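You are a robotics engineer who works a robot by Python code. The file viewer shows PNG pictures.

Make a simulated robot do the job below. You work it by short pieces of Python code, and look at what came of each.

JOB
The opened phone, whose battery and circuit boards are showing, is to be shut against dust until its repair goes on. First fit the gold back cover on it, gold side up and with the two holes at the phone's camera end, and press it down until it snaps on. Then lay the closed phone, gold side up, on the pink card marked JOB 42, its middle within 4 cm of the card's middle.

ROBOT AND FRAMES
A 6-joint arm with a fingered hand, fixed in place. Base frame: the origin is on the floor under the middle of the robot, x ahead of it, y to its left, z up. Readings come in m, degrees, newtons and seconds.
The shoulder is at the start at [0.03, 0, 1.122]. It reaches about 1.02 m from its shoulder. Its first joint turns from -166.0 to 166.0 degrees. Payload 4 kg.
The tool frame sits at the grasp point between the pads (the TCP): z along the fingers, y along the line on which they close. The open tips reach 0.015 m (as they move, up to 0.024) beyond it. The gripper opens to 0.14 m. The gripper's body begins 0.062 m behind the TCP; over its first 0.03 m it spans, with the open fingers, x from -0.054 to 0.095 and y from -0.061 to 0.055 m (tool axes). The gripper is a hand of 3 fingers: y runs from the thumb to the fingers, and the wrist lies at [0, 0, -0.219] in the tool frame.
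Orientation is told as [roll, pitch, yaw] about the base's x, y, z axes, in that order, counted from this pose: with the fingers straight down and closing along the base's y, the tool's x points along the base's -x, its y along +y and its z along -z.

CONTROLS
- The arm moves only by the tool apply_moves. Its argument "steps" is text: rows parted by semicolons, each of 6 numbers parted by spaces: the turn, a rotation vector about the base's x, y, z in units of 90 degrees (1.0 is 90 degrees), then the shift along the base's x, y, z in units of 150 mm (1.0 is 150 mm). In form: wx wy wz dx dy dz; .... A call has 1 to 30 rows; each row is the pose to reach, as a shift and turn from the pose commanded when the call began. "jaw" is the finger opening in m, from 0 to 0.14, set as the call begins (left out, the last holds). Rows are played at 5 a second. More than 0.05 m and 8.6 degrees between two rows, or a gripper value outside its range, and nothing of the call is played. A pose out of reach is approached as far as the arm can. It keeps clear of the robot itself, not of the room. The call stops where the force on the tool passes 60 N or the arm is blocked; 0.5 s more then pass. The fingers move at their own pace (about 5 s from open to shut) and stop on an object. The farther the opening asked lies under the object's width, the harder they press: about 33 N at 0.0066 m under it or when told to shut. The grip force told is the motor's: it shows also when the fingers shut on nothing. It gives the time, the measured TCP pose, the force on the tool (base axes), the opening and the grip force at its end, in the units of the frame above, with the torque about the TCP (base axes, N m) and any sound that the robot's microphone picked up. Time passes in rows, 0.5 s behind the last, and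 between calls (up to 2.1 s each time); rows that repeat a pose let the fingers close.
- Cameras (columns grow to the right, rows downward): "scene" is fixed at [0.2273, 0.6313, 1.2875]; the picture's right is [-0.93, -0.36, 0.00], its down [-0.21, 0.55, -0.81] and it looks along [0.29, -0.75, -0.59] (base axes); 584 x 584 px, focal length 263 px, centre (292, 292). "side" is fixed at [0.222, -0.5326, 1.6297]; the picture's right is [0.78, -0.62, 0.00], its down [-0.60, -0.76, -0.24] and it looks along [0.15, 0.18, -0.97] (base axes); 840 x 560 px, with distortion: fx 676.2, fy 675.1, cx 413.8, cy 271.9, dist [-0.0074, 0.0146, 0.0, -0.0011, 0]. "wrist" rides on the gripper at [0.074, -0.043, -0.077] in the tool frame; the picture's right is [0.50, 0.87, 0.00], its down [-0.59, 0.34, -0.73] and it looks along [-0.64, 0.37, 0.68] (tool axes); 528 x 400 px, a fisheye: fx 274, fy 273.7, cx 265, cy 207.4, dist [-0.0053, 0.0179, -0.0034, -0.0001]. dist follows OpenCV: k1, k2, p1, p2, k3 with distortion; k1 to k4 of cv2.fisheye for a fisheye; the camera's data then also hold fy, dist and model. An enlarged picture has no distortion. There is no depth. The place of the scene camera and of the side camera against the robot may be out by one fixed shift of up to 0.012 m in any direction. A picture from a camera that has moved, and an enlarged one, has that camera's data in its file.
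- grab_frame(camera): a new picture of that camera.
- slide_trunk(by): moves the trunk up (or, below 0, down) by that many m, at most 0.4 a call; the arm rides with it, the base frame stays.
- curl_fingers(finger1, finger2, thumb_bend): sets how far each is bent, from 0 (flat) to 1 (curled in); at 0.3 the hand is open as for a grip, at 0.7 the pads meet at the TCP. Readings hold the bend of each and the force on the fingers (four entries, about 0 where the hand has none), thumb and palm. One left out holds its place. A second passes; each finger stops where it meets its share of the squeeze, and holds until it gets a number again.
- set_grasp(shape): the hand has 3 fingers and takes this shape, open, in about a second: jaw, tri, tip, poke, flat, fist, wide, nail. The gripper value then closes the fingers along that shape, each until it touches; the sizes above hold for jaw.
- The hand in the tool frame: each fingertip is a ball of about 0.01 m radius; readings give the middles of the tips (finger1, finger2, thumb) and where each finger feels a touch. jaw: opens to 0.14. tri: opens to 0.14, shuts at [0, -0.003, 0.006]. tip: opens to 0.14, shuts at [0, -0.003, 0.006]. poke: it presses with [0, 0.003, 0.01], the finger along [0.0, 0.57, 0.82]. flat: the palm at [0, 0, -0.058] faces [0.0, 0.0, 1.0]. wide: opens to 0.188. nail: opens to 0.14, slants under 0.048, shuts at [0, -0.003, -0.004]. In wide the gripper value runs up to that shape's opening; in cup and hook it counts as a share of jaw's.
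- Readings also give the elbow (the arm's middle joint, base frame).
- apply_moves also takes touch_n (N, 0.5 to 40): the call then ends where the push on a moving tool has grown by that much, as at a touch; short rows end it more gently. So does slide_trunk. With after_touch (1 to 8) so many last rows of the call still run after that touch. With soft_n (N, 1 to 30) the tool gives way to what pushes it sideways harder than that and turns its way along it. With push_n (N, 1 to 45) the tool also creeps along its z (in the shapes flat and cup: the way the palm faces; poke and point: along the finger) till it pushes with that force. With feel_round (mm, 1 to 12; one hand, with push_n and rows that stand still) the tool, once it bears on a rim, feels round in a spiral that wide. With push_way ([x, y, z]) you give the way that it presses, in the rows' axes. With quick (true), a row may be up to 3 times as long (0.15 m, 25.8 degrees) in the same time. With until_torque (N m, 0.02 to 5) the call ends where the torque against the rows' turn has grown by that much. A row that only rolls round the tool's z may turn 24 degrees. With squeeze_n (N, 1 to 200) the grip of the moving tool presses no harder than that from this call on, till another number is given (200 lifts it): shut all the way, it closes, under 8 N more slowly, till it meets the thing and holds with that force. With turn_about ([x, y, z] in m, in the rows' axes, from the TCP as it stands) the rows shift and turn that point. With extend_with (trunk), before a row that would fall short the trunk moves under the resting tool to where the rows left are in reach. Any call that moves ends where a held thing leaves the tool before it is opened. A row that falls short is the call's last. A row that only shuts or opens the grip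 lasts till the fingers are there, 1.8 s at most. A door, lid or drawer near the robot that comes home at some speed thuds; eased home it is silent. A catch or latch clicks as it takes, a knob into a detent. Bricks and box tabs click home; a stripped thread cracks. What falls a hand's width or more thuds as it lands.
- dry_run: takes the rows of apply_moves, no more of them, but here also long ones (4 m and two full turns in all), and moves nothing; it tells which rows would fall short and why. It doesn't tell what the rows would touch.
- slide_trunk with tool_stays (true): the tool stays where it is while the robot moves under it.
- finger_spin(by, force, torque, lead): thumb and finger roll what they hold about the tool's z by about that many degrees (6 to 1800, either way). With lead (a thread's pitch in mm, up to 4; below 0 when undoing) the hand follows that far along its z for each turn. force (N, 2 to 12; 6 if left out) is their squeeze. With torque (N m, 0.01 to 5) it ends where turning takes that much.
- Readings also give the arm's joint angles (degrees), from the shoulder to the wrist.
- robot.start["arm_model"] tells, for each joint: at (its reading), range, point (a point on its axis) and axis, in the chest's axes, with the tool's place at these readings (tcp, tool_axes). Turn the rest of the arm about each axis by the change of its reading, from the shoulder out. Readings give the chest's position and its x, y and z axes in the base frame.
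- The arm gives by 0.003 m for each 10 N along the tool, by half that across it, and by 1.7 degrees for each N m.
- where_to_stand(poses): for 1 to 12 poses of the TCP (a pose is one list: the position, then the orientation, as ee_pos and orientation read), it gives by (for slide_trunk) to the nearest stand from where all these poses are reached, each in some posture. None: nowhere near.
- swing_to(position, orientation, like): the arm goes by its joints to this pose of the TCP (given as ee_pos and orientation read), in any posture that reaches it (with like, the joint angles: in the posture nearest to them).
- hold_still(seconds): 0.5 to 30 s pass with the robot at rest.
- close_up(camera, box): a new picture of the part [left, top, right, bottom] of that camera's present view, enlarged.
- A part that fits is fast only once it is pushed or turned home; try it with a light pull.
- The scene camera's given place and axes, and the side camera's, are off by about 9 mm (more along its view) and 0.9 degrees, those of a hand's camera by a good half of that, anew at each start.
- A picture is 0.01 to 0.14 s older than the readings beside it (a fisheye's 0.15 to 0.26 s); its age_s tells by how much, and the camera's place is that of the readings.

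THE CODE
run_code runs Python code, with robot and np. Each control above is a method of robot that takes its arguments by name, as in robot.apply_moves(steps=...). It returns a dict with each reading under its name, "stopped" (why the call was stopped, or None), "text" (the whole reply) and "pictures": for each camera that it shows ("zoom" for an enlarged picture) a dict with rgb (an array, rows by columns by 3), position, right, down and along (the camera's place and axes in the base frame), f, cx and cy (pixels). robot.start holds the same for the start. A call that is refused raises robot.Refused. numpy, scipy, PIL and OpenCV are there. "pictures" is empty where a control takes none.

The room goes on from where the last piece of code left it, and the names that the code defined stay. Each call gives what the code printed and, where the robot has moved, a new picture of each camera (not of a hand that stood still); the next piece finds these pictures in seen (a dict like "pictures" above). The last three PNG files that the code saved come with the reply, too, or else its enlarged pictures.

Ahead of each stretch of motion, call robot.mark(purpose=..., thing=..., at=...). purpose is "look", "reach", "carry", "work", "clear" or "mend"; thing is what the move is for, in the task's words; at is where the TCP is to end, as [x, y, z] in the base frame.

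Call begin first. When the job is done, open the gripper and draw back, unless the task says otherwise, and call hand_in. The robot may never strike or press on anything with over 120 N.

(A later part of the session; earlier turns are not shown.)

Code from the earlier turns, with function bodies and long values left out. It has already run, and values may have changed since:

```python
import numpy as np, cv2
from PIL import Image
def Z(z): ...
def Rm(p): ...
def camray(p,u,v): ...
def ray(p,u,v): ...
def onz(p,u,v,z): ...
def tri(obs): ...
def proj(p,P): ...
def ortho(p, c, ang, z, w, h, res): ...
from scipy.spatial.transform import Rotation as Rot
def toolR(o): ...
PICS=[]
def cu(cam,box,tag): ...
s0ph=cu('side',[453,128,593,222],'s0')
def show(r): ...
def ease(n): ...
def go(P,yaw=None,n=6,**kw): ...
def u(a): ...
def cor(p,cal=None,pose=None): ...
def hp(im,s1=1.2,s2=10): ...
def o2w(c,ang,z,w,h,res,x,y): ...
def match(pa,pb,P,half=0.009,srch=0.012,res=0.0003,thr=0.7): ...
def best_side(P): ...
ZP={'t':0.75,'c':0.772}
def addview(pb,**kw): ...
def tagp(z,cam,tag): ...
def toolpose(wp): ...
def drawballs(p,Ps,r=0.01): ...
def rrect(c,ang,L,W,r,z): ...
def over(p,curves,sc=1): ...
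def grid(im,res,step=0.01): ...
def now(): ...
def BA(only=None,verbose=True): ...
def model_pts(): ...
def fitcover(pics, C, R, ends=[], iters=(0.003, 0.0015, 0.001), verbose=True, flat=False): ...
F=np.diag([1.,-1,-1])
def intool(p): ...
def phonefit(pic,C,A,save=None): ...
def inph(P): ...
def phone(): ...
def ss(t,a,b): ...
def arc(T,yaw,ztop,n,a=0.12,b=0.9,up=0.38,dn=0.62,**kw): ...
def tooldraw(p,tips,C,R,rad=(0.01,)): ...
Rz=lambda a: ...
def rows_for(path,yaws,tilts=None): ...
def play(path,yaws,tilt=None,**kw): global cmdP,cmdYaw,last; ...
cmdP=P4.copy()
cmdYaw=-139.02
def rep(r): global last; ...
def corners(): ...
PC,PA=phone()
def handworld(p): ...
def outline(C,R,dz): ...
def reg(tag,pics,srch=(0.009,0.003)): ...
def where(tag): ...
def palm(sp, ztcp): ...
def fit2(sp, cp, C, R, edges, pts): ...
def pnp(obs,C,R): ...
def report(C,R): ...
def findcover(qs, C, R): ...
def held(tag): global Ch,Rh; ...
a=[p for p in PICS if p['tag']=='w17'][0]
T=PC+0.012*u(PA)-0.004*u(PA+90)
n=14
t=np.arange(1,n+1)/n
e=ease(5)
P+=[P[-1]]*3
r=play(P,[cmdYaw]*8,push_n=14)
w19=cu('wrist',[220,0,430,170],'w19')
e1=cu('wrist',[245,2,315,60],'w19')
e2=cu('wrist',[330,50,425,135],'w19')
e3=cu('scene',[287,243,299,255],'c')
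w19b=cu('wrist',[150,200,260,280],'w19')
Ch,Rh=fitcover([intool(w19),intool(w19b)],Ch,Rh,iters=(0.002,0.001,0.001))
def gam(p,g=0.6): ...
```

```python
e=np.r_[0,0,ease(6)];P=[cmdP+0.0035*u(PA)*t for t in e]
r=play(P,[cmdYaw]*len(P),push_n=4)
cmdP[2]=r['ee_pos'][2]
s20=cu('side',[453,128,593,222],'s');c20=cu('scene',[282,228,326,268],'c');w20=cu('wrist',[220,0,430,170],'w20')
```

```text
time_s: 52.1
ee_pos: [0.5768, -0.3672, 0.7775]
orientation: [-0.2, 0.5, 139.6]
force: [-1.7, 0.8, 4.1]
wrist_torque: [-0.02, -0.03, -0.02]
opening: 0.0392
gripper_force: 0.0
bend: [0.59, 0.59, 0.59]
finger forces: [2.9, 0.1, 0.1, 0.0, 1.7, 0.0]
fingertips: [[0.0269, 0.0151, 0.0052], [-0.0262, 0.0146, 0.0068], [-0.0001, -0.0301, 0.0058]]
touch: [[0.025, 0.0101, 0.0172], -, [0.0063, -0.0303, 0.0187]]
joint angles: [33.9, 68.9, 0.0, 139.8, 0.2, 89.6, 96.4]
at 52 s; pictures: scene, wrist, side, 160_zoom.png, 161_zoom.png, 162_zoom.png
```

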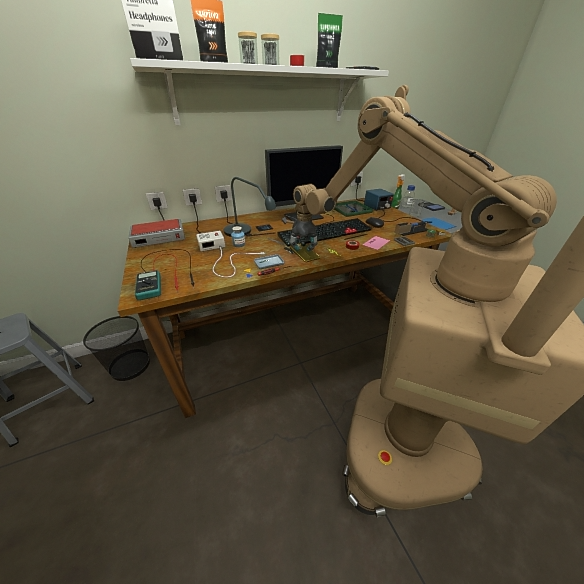

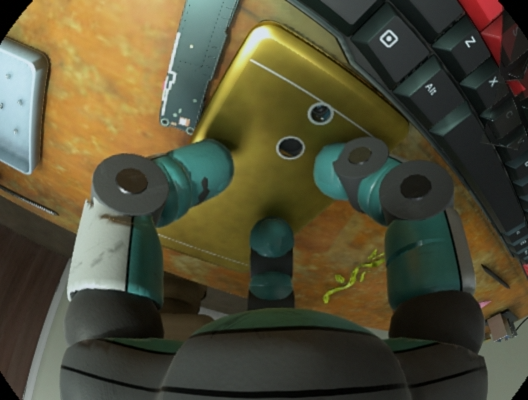

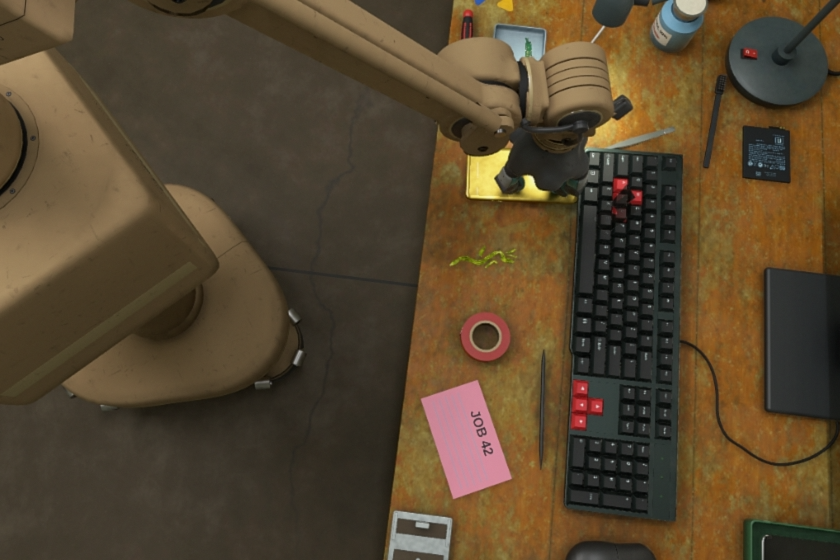

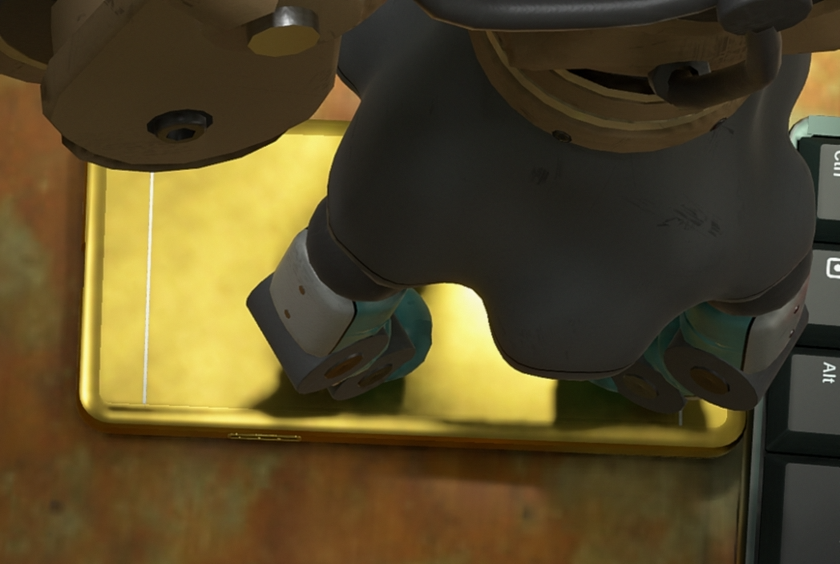

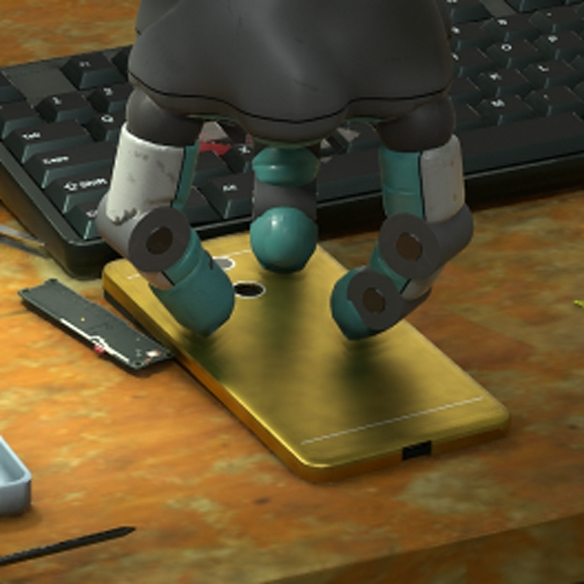

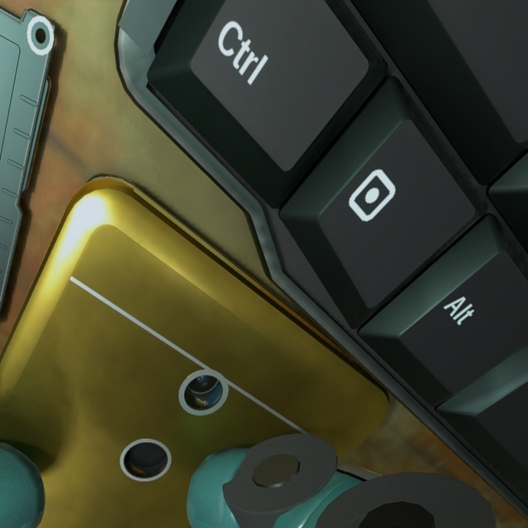

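```python
def ph(x,y,z): P=PC+x*u(PA)+y*u(PA+90);P[2]=z;return P
print(inph(cmdP),inph(np.array(r['ee_pos'])))
cmdP[2]=0.7765
T=ph(-0.117,0.020,0.7695)
robot.mark(purpose='reach',thing='gold back cover',at=T.tolist())
r=arc(T,cmdYaw,0.788,15,a=0.08,b=0.75,up=0.25,dn=0.68)
s21=cu('side',[453,128,593,222],'s');c21=cu('scene',[290,234,334,274],'c');w21=cu('wrist',[200,20,420,220],'w21')
print(inph(np.array(r['ee_pos'])))
```

```text
[17.     -4.     26.9145] [17.5879 -3.0635 26.9145]
time_s: 55.4
ee_pos: [0.491, -0.2597, 0.769]
orientation: [-0.2, 0.2, 139.6]
force: [0.2, 0.5, 0.4]
wrist_torque: [0.02, -0.04, -0.02]
opening: 0.0403
gripper_force: 0.1
bend: [0.58, 0.59, 0.58]
finger forces: [0.0, 0.0, 0.0, 0.0, 0.0, 0.0]
fingertips: [[0.0266, 0.0147, 0.0058], [-0.0262, 0.0146, 0.0068], [-0.0001, -0.0307, 0.0057]]
joint angles: [29.6, 59.8, 0.0, 160.4, 0.1, 89.6, 100.8] 

[-117.5676   22.4491   18.4145]
at 55 s; pictures: scene, wrist, side, 165_zoom.png, 166_zoom.png, 167_zoom.png
```

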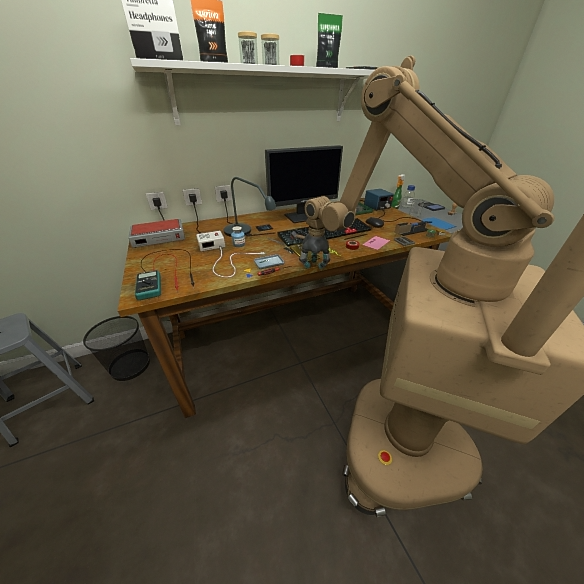

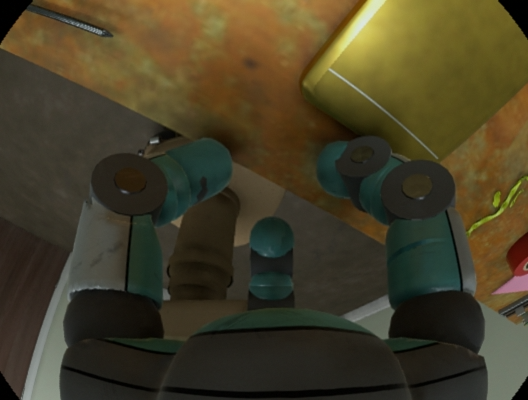

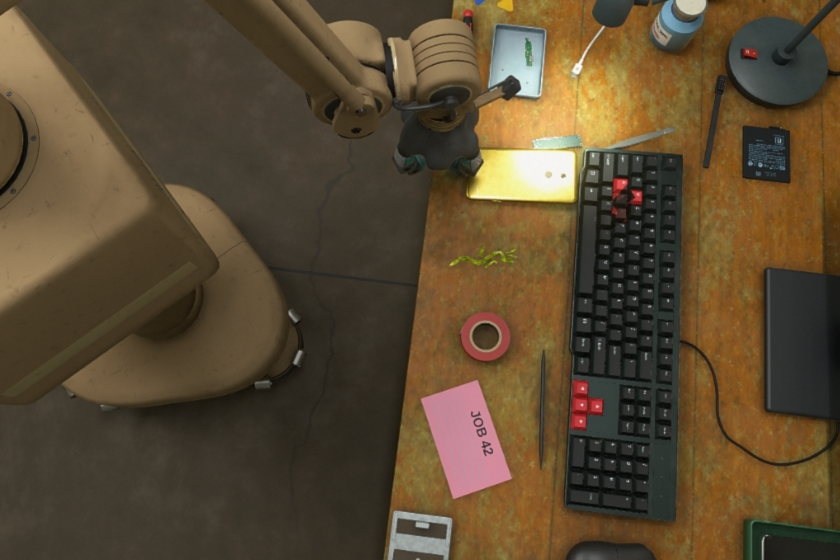

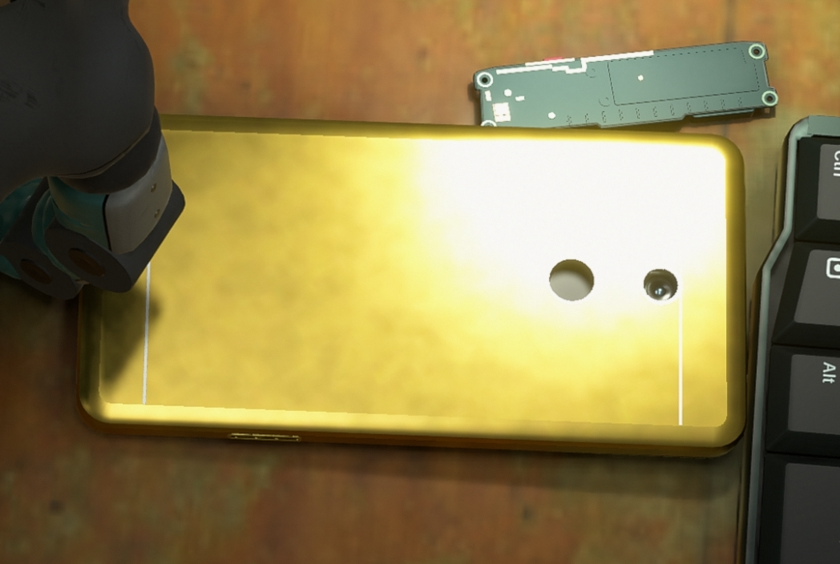

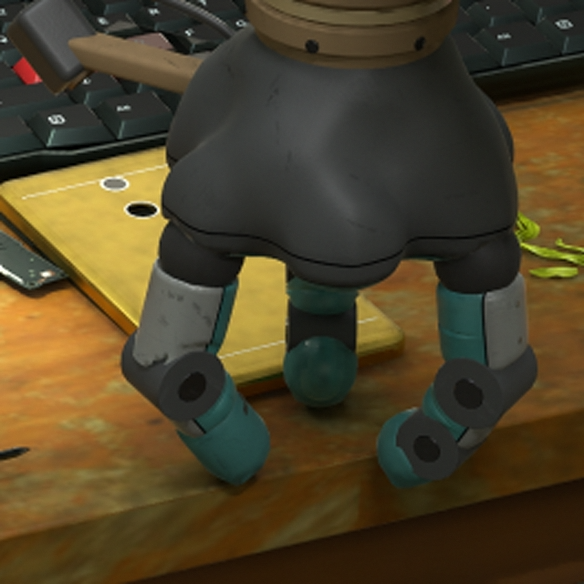

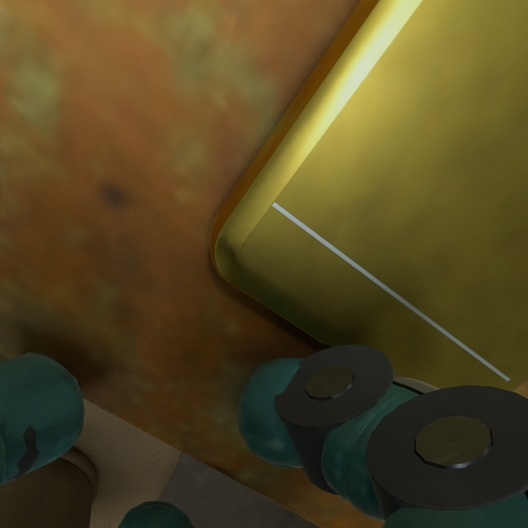

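```python
robot.mark(purpose='work',thing='gold back cover',at=(cmdP+0.0075*u(PA)).tolist())
ds=[0.0008,0.0022,0.0036,0.0048,0.0058,0.0066,0.0072,0.0075]
r=play([cmdP+d*u(PA) for d in ds],[cmdYaw]*len(ds),touch_n=2.5)
s22=cu('side',[453,128,593,222],'s');c22=cu('scene',[282,228,326,268],'c');w22=cu('wrist',[200,20,420,220],'w22')
print(inph(np.array(r['ee_pos'])))
```

```text
time_s: 57.3
ee_pos: [0.4958, -0.2669, 0.7685]
orientation: [-0.2, 0.2, 139.6]
force: [0.0, 0.3, 0.4]
wrist_torque: [0.0, 0.0, -0.03]
opening: 0.0403
gripper_force: 0.0
bend: [0.59, 0.59, 0.58]
finger forces: [0.8, 0.1, 0.1, 0.0, 0.1, 0.0]
fingertips: [[0.0261, 0.0152, 0.0049], [-0.0262, 0.0146, 0.0068], [-0.0001, -0.0307, 0.0057]]
touch: [[0.0331, 0.0155, 0.0124], -, -]
joint angles: [29.8, 60.3, 0.0, 159.3, 0.1, 89.6, 100.5] 

[-109.2328   20.1228   17.9145]
at 57 s; pictures: scene, wrist, side, 170_zoom.png, 171_zoom.png, 172_zoom.png
```

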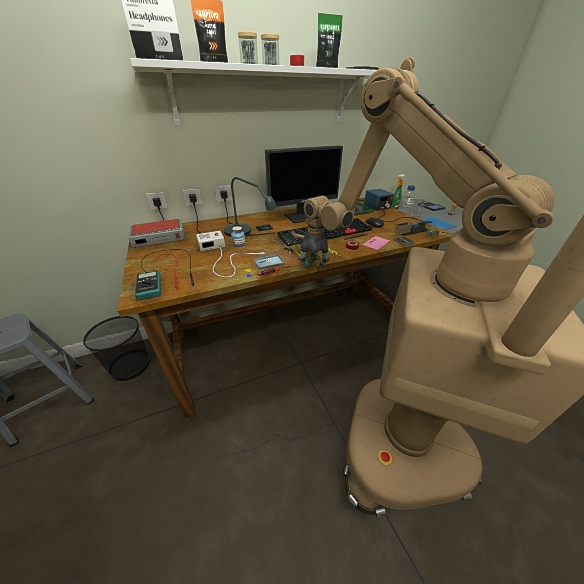

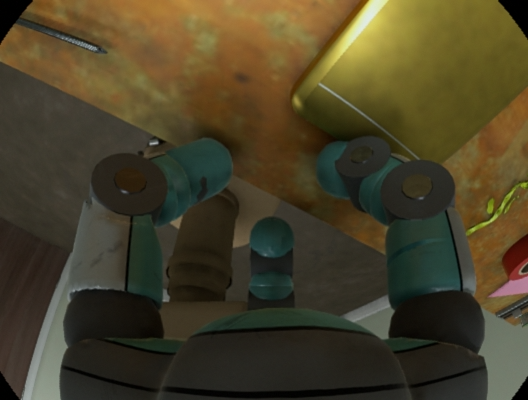

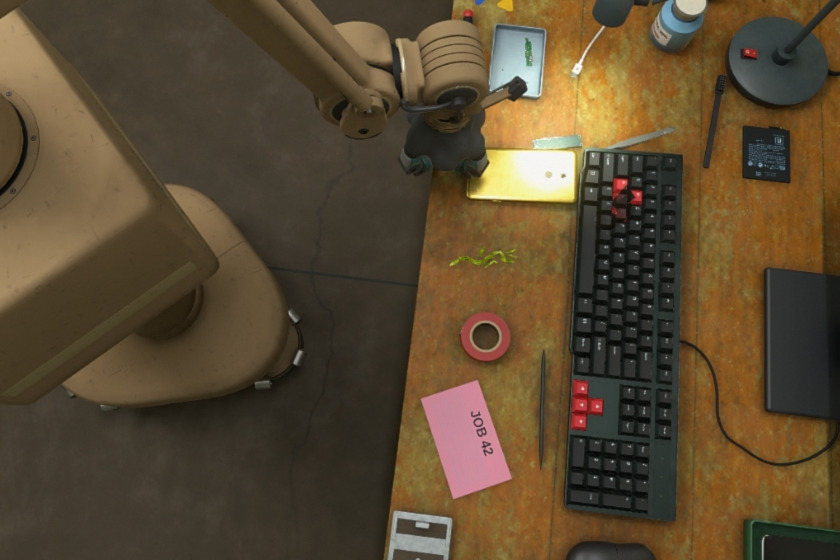

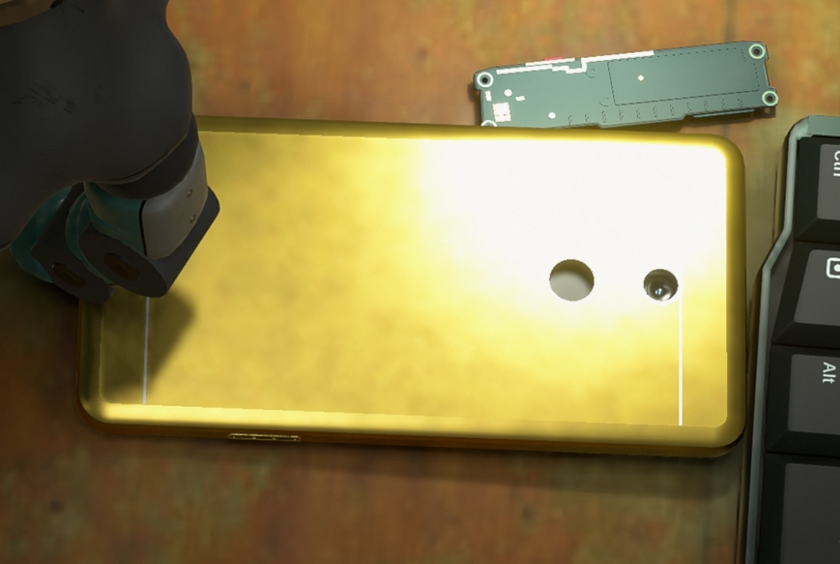

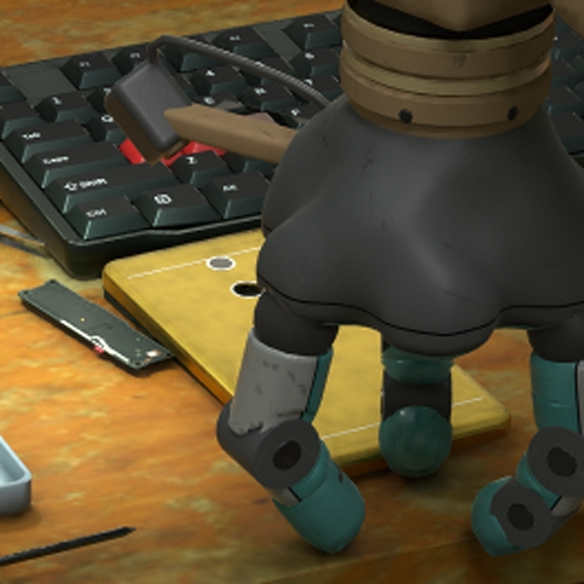

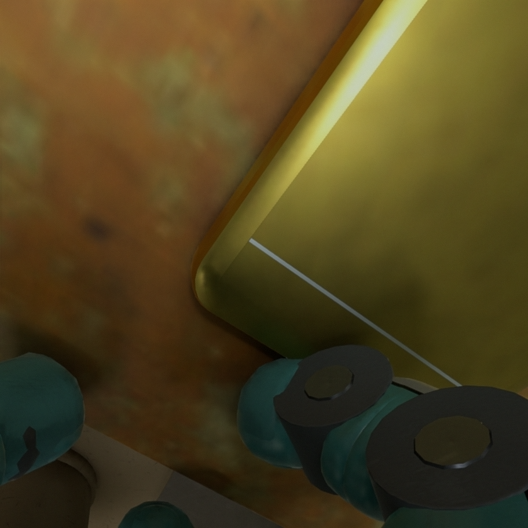

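```python
r=go(cmdP+0.0022*u(PA),n=4,touch_n=4)
s23=cu('side',[453,128,593,222],'s');c23=cu('scene',[282,228,326,268],'c')
print(inph(np.array(r['ee_pos'])))
```

```text
time_s: 58.6
ee_pos: [0.4975, -0.2681, 0.7696]
orientation: [-0.3, 0.4, 139.5]
force: [-1.3, 0.8, 1.2]
wrist_torque: [-0.06, 0.03, -0.04]
opening: 0.0399
gripper_force: 0.0
bend: [0.6, 0.59, 0.58]
finger forces: [1.3, 0.0, 0.0, 0.0, 0.1, 0.0]
fingertips: [[0.0259, 0.0147, 0.005], [-0.0262, 0.0146, 0.0068], [-0.0001, -0.0307, 0.0057]]
touch: [[0.0309, 0.0143, 0.0142], -, -]
joint angles: [29.9, 60.3, 0.0, 158.9, 0.1, 89.6, 100.5] 

[-107.1615   20.3222   19.0145]
at 59 s; pictures: scene, wrist, side, 175_zoom.png, 176_zoom.png
```

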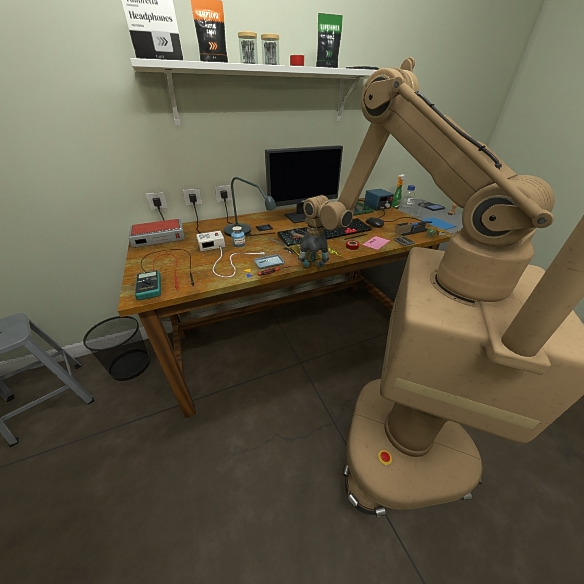

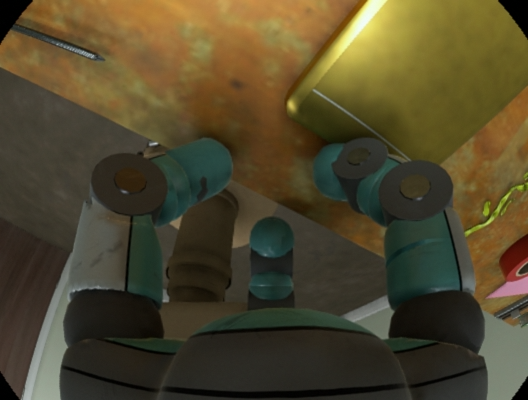

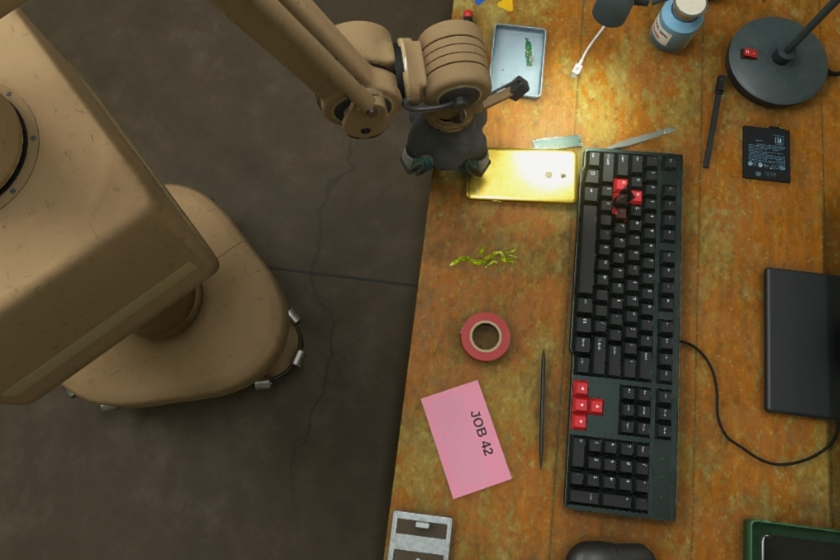

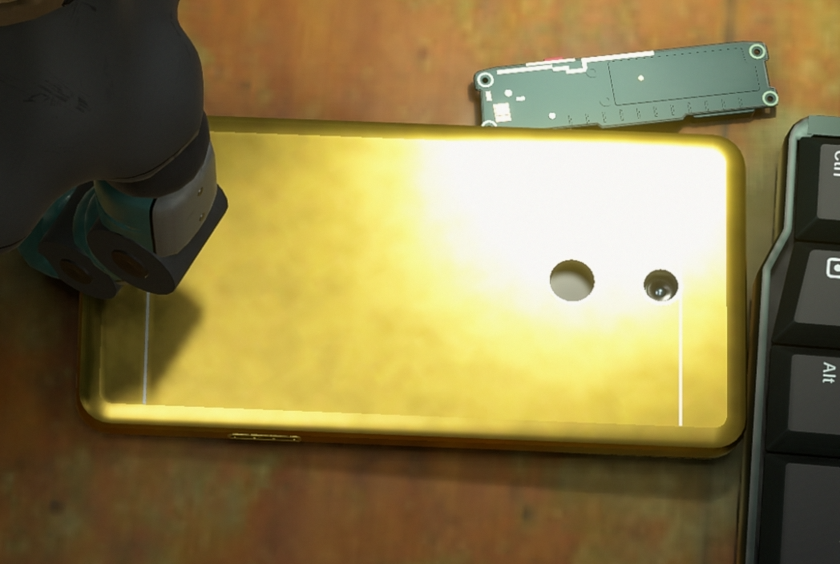

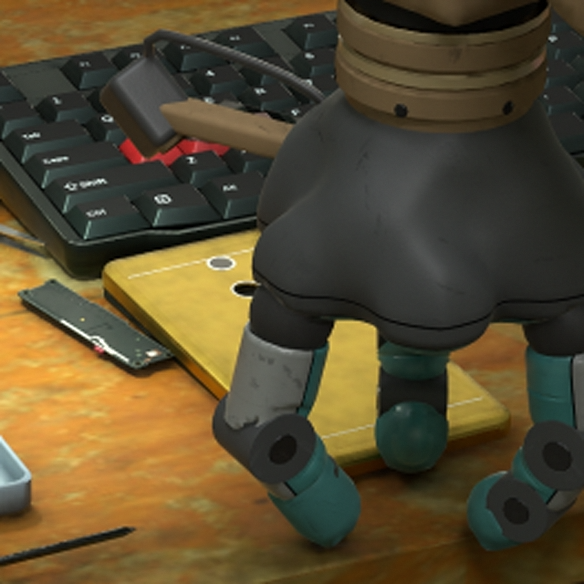

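```python
T=ph(-0.0885,-0.037,0.7692)
robot.mark(purpose='mend',thing='opened phone',at=ph(-0.0885,-0.0245,0.769).tolist())
n=11;t=np.arange(1,n+1)/n
P=cmdP+(T-cmdP)*ss(t,0.08,0.8)[:,None]-np.outer(0.006*np.sin(np.pi*np.clip(t/0.7,0,1)),u(PA));P[:,2]=0.7692+0.012*(ss(t,0,0.35)-ss(t,0.65,1))
P=list(P)+[T+0.0125*u(PA+90)*e for e in ease(7)]
r=play(P,[cmdYaw]*len(P))
s24=cu('side',[453,128,593,222],'s');c24=cu('scene',[282,228,326,268],'c');w24=cu('wrist',[150,0,420,220],'w24')
print(inph(np.array(r['ee_pos'])))
```

```text
time_s: 62.5
ee_pos: [0.4822, -0.3136, 0.7695]
orientation: [-0.3, 0.4, 139.5]
force: [-1.4, -0.6, 0.2]
wrist_torque: [0.03, 0.01, -0.03]
opening: 0.0408
gripper_force: 0.1
bend: [0.59, 0.59, 0.58]
finger forces: [0.4, 0.0, 0.1, 0.0, 0.0, 0.1]
fingertips: [[0.0258, 0.0143, 0.0051], [-0.0262, 0.0146, 0.0068], [-0.0001, -0.0307, 0.0057]]
touch: [[0.0277, 0.0089, 0.0138], -, -]
joint angles: [34.8, 61.1, 0.0, 157.1, 0.1, 89.6, 95.6] 

[-89.0783 -24.1451  18.9145]
at 62 s; pictures: scene, wrist, side, 179_zoom.png, 180_zoom.png, 181_zoom.png
```

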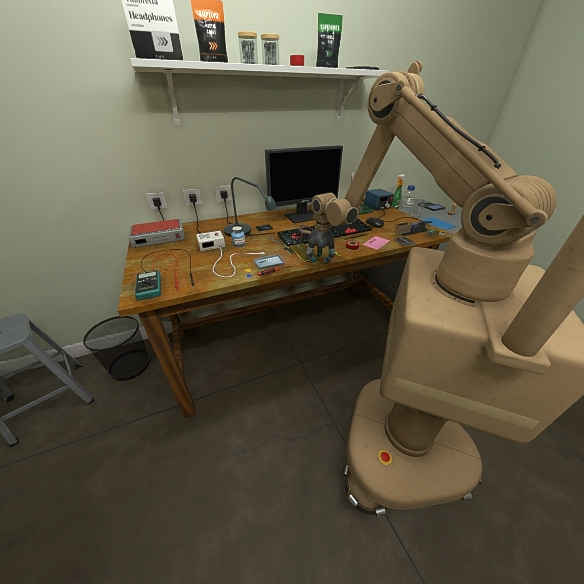

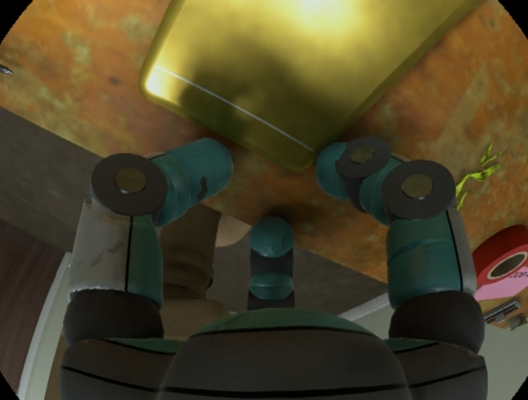

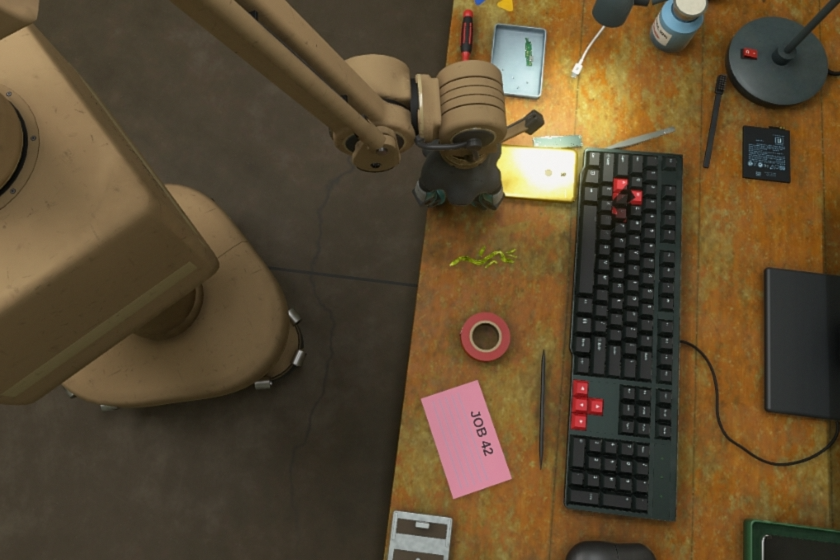

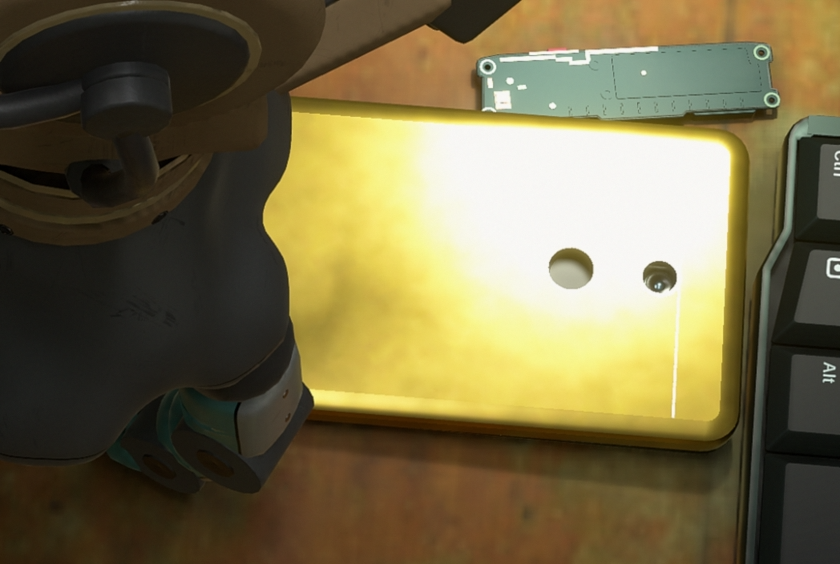

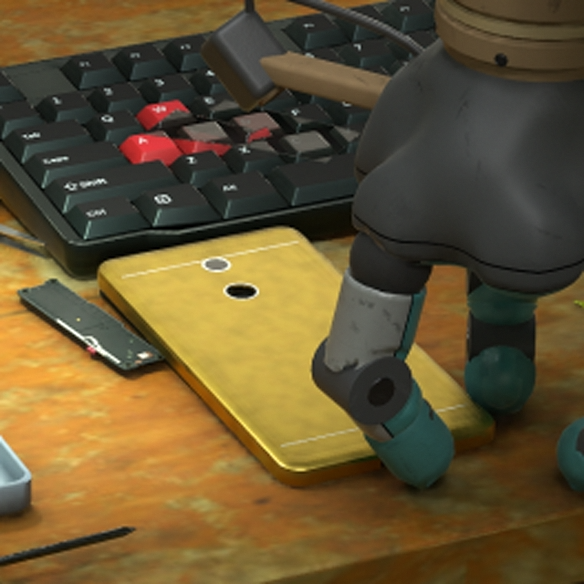

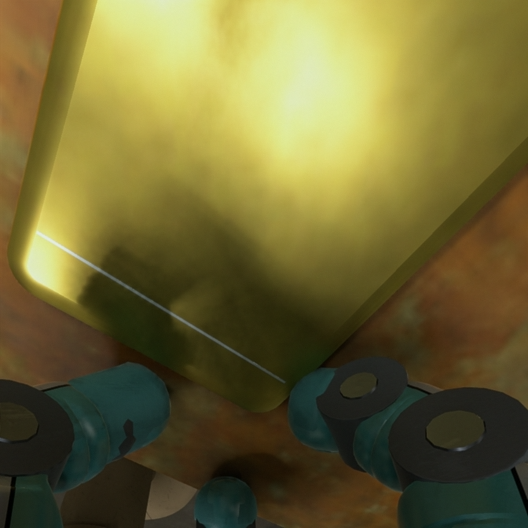

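```python
T=cmdP+0.0072*u(PA)+0.001*u(PA+90)
robot.mark(purpose='work',thing='gold back cover',at=T.tolist())
r=go(T,n=7,touch_n=4)
s25=cu('side',[453,128,593,222],'s');c25=cu('scene',[282,228,326,268],'c')
print(inph(np.array(r['ee_pos'])))
```

```text
time_s: 64.1
ee_pos: [0.4897, -0.3171, 0.7676]
orientation: [-0.3, 0.4, 139.5]
force: [-0.9, 0.4, 0.8]
wrist_torque: [0.02, -0.02, 0.0]
opening: 0.0398
gripper_force: 0.1
bend: [0.59, 0.59, 0.58]
finger forces: [1.2, 0.0, 0.1, 0.0, 0.3, 0.0]
fingertips: [[0.0265, 0.0153, 0.0062], [-0.0262, 0.0146, 0.0068], [-0.0001, -0.0307, 0.0057]]
touch: [[0.0265, 0.0081, 0.0127], -, -]
joint angles: [34.7, 61.6, 0.0, 156.1, 0.1, 89.6, 95.7] 

[-81.1106 -21.9056  17.0145]
at 64 s; pictures: scene, wrist, side, 184_zoom.png, 185_zoom.png
```

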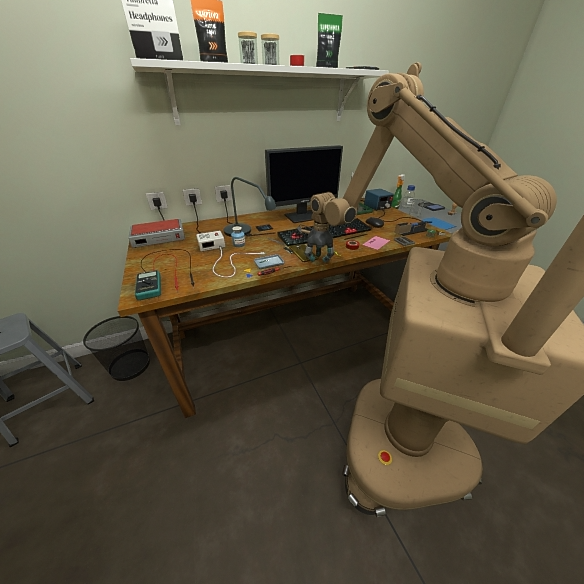

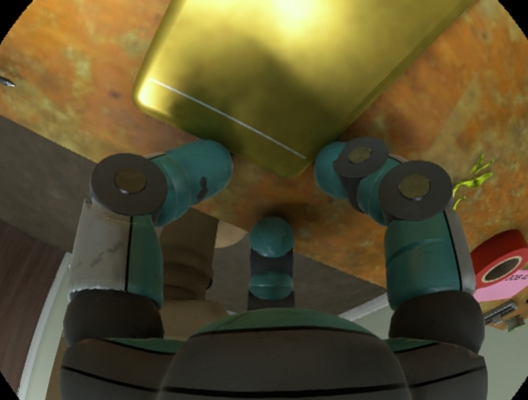

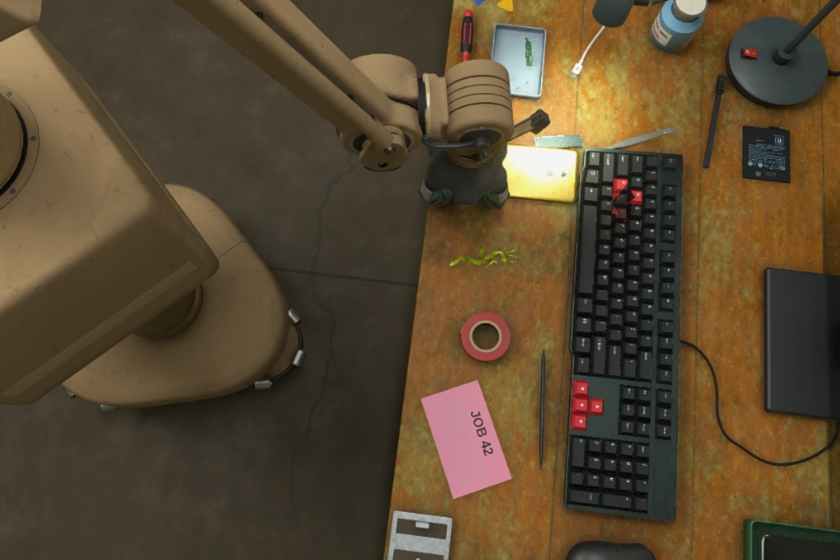

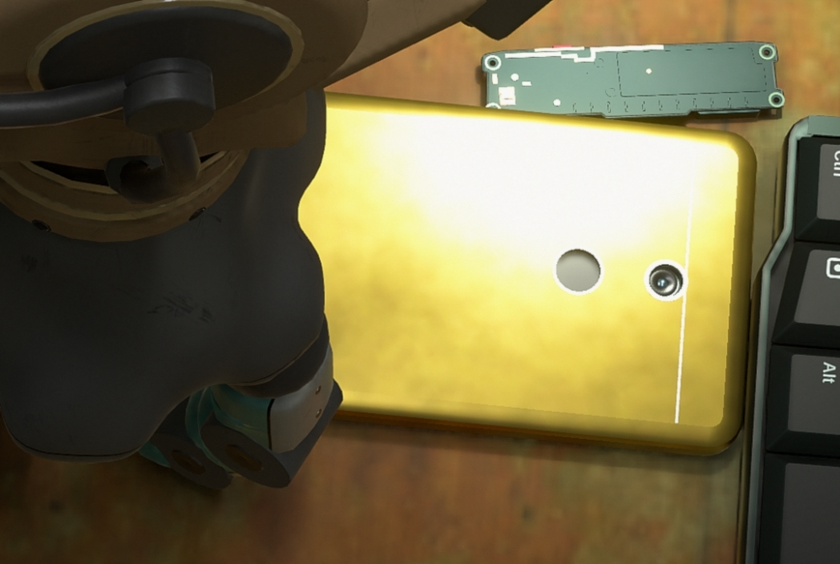

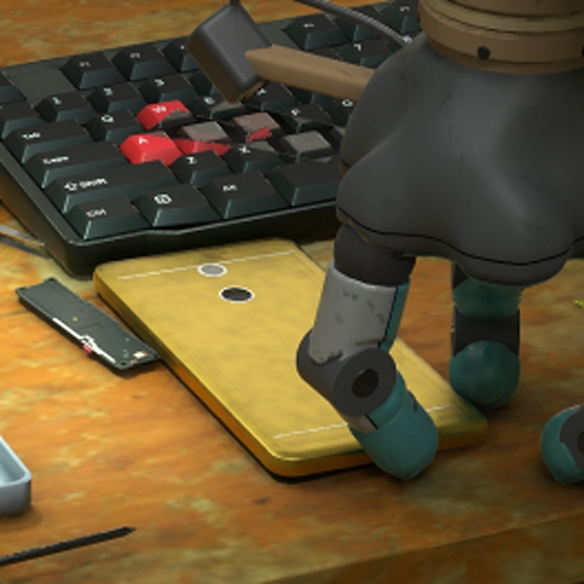

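```python
C0=PC.copy();C0[2]=ZP['t']+0.009
Cw,Rcw=pnp([(cor(s25),'small',665.5,280.5),(cor(s25),'big',578,270.5),(cor(s25),'tr',677,423),(cor(c25),'tl',117,278),(cor(c25),'tr',290,252),(cor(c25),'bl',273,437),(cor(c25),'big',237,295)],C0,Rz(PA-3))
report(Cw,Rcw);A3=Rot.from_matrix(Rcw).as_euler('xyz',degrees=True)[2]
T=Cw-0.003*u(A3+90);T[2]=0.7795
robot.mark(purpose='reach',thing='gold back cover',at=[float(T[0]),float(T[1]),0.777])
n=13;t=np.arange(1,n+1)/n;h=ss(t,0.25,0.92)
back=0.003*ss(t,0,0.15)*(1-h)
P=cmdP+(T-cmdP)*h[:,None]-np.outer(back,u(PA)+u(PA+90));P[:,2]=cmdP[2]+(0.788-cmdP[2])*ss(t,0.03,0.36)+(T[2]-0.788)*ss(t,0.65,1)
r=play(list(P),list(cmdYaw+(A3-180+0.3-cmdYaw)*h))
w26=cu('wrist',[220,0,430,170],'w26');w26b=cu('wrist',[150,180,260,280],'w26')
Ch,Rh=findcover([intool(w26),intool(w26b)],np.array([0,0.003,-0.02]),np.eye(3))
c26=cu('scene',[282,228,326,268],'c')
```

```text
[ 0.3 -0.3 -0.5  0.  -0.   0.6 -1.1 -0.   2.  -0.2  0.7  0.  -2.2 -0.1]
cover [1.2 4.7 7.9] [ 3.11 -0.07 -3.08]
 rim corner 1 1 [3.2 1.1 2.8]
 rim corner 1 -1 [-0.9  1.4 -1.4]
 rim corner -1 1 [3.4 8.9 2.6]
 rim corner -1 -1 [-0.7  9.1 -1.6]
time_s: 67.0
ee_pos: [0.5703, -0.353, 0.7781]
orientation: [-0.3, 0.0, 136.6]
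force: [-0.7, 0.3, -0.4]
wrist_torque: [0.01, -0.01, 0.0]
opening: 0.04
gripper_force: 0.1
bend: [0.58, 0.59, 0.58]
finger forces: [0.0, 0.0, 0.0, 0.0, 0.0, 0.0]
fingertips: [[0.0272, 0.0156, 0.0061], [-0.0262, 0.0146, 0.0068], [-0.0001, -0.0307, 0.0057]]
joint angles: [33.3, 67.3, 0.0, 141.9, 0.1, 89.9, 100.2] 

n [19 24 28 26] med 0.009290457866031887 dr [-0.0159 -0.0068] C [-0.0002  0.0012 -0.0204] rpy [ 2.3718  0.0831 -0.5843]
at 67 s; pictures: scene, wrist, side, 188_zoom.png, 189_zoom.png, 190_zoom.png
```

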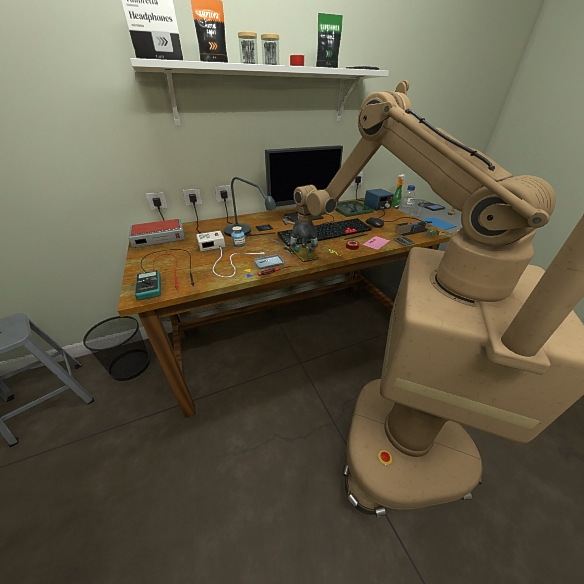

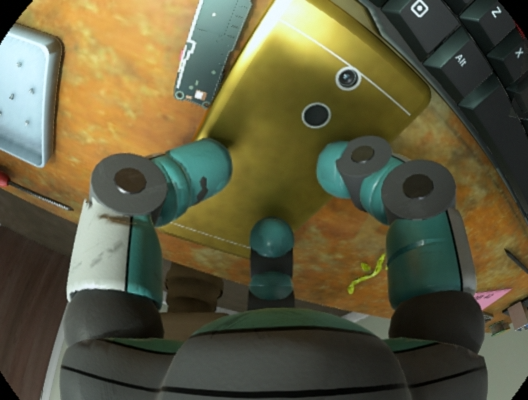

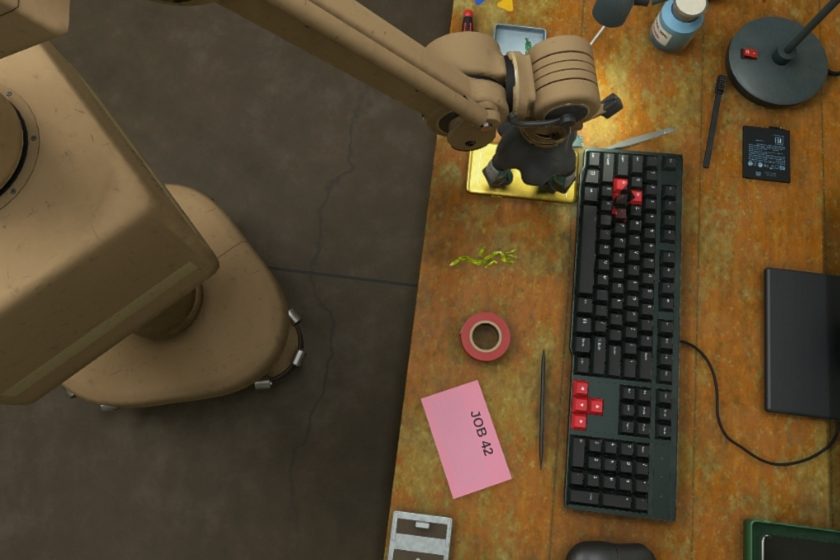

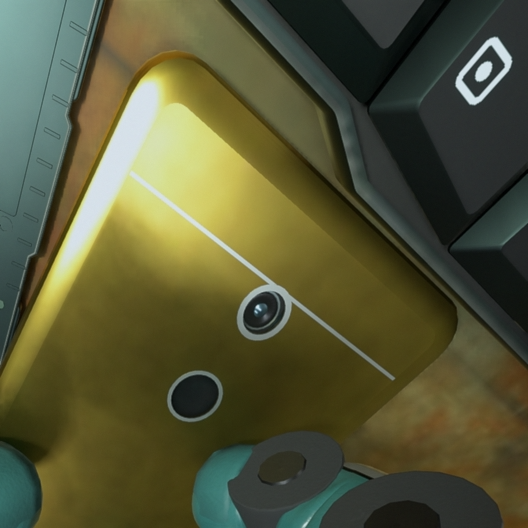

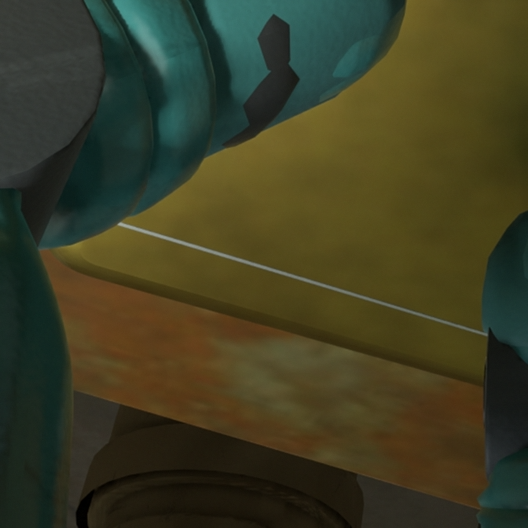

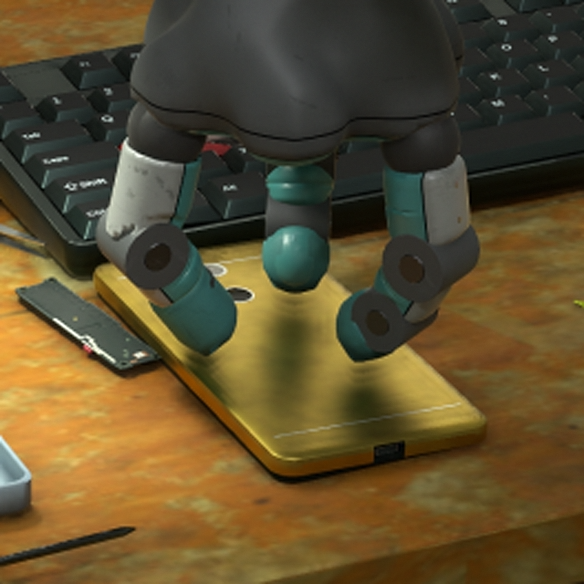

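```python
e1=cu('wrist',[180,65,245,130],'w26');e2=cu('scene',[288,248,298,258],'c');e3=cu('scene',[298,254,320,268],'c')
Image.fromarray(cv2.resize(gam(e1),None,fx=1.5,fy=1.5,interpolation=cv2.INTER_CUBIC)).save('a.png');Image.fromarray(np.hstack([gam(e2),gam(e3)])).save('b.png')
```

```text
at 67 s; pictures: a.png, b.png
```

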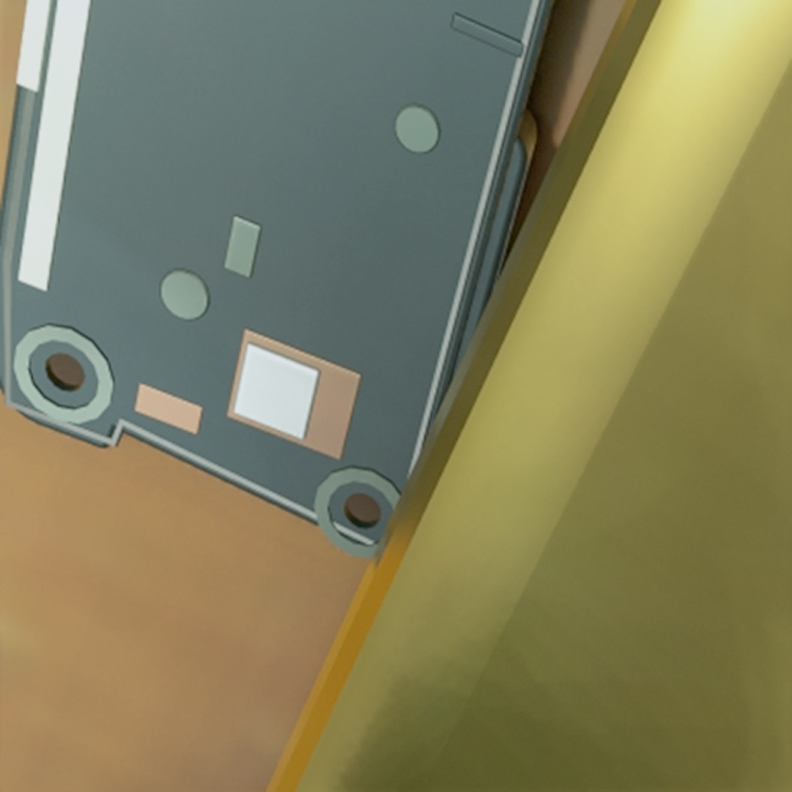

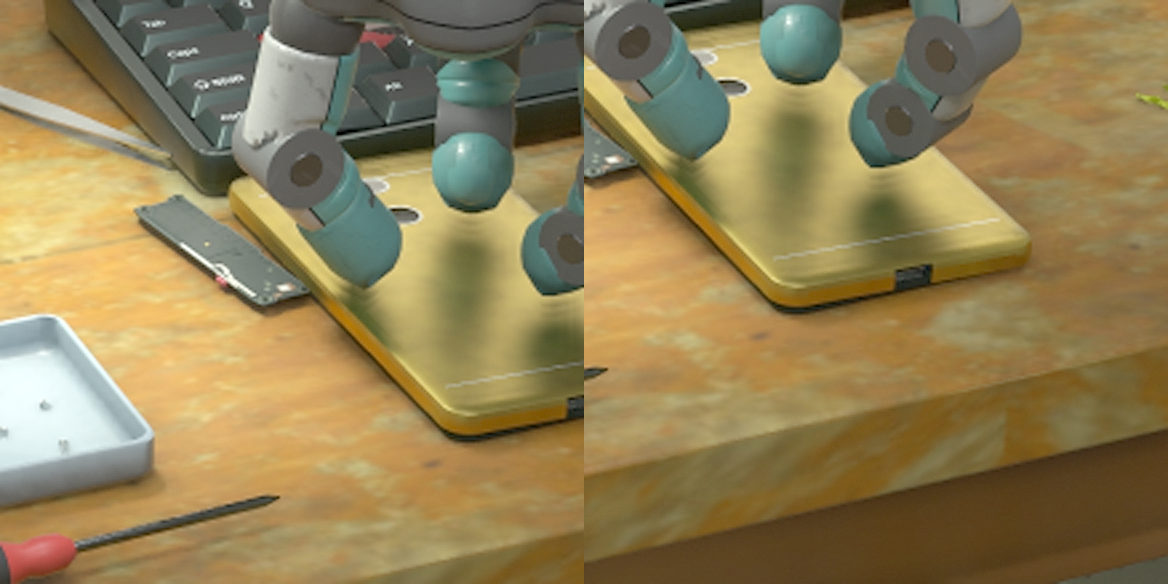

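```python
ZT=0.7494
cmdR=Rz(cmdYaw+180)
def rowsPR(Ps,Rs):
    return '; '.join('%.5f %.5f %.5f %.5f %.5f %.5f'%(*(Rot.from_matrix(R@cmdR.T).as_rotvec(degrees=True)/90),*((np.array(p)-cmdP)/0.15)) for p,R in zip(Ps,Rs))
def run(Ps,Rs,**kw):
    global cmdP,cmdR
    r=rep(robot.apply_moves(steps=rowsPR(Ps,Rs),**kw))
    if r['stopped']: cmdP=np.array(r['ee_pos']);cmdR=toolR(r['orientation'])@F
    else: cmdP=np.array(Ps[-1],float);cmdR=Rs[-1]
    return r
Rx=lambda a:Rot.from_euler('x',a,degrees=True).as_matrix()
Ry=lambda a:Rot.from_euler('y',a,degrees=True).as_matrix()
Pc=cmdP.copy();Rc=cmdR.copy();C3=Cw.copy();C3[:2]=(Cw[:2]+(np.array([0.5703,-0.353,0])+Rc@Ch)[:2])/2;A3=-43.9
th=np.array([0,0.0305,-0.006]);T0=Pc+Rc@th
def cf(x,y,z): P=C3+x*u(A3)+y*u(A3+90);P[2]=ZT+z;return P
T1=cf(-0.004,0.053,0.0145);T2=cf(-0.004,0.042,0.0145)
print(C3,(T0-C3)@u(A3+90),T0[2]-ZT)
Ps=[];Rs=[]
for t in np.arange(1,9)/8:
    R=Rc@Rx(-14*ss(t,0,1));P=T0+(T1-T0)*ss(t,0,0.7);P[2]=T0[2]+0.004*ss(t,0,0.25)+(T1[2]-T0[2]-0.004)*ss(t,0.5,1);Ps.append(P-R@th);Rs.append(R)
for e in ease(6): Ps.append(T1+(T2-T1)*e-R@th);Rs.append(R)
robot.mark(purpose='mend',thing='opened phone',at=Ps[-1].tolist())
r=run(Ps,Rs)
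c27=cu('scene',[282,228,326,268],'c');w27=cu('wrist',[150,0,430,200],'w27');s27=cu('side',[453,128,593,222],'s')
```

```text
[ 0.5702 -0.3513  0.7585] 0.027486776479909828 0.02410000000000001
time_s: 70.0
ee_pos: [0.5776, -0.3383, 0.775]
orientation: [13.9, 0.2, 136.6]
force: [1.0, -0.4, -0.7]
wrist_torque: [0.05, 0.01, 0.01]
opening: 0.04
gripper_force: 0.0
shape: jaw
bend: [0.58, 0.59, 0.59]
finger forces: [0.1, 0.0, 0.0, 0.0, 0.8, 0.1]
fingertips: [[0.0272, 0.0156, 0.0061], [-0.0262, 0.0146, 0.0068], [-0.0001, -0.0307, 0.0057]]
touch: [-, -, [0.001, -0.0239, 0.0125]]
joint angles: [27.2, 69.8, 0.0, 140.3, -13.3, 93.7, 105.9]
at 70 s; pictures: scene, wrist, side, 196_zoom.png, 197_zoom.png, 198_zoom.png
```

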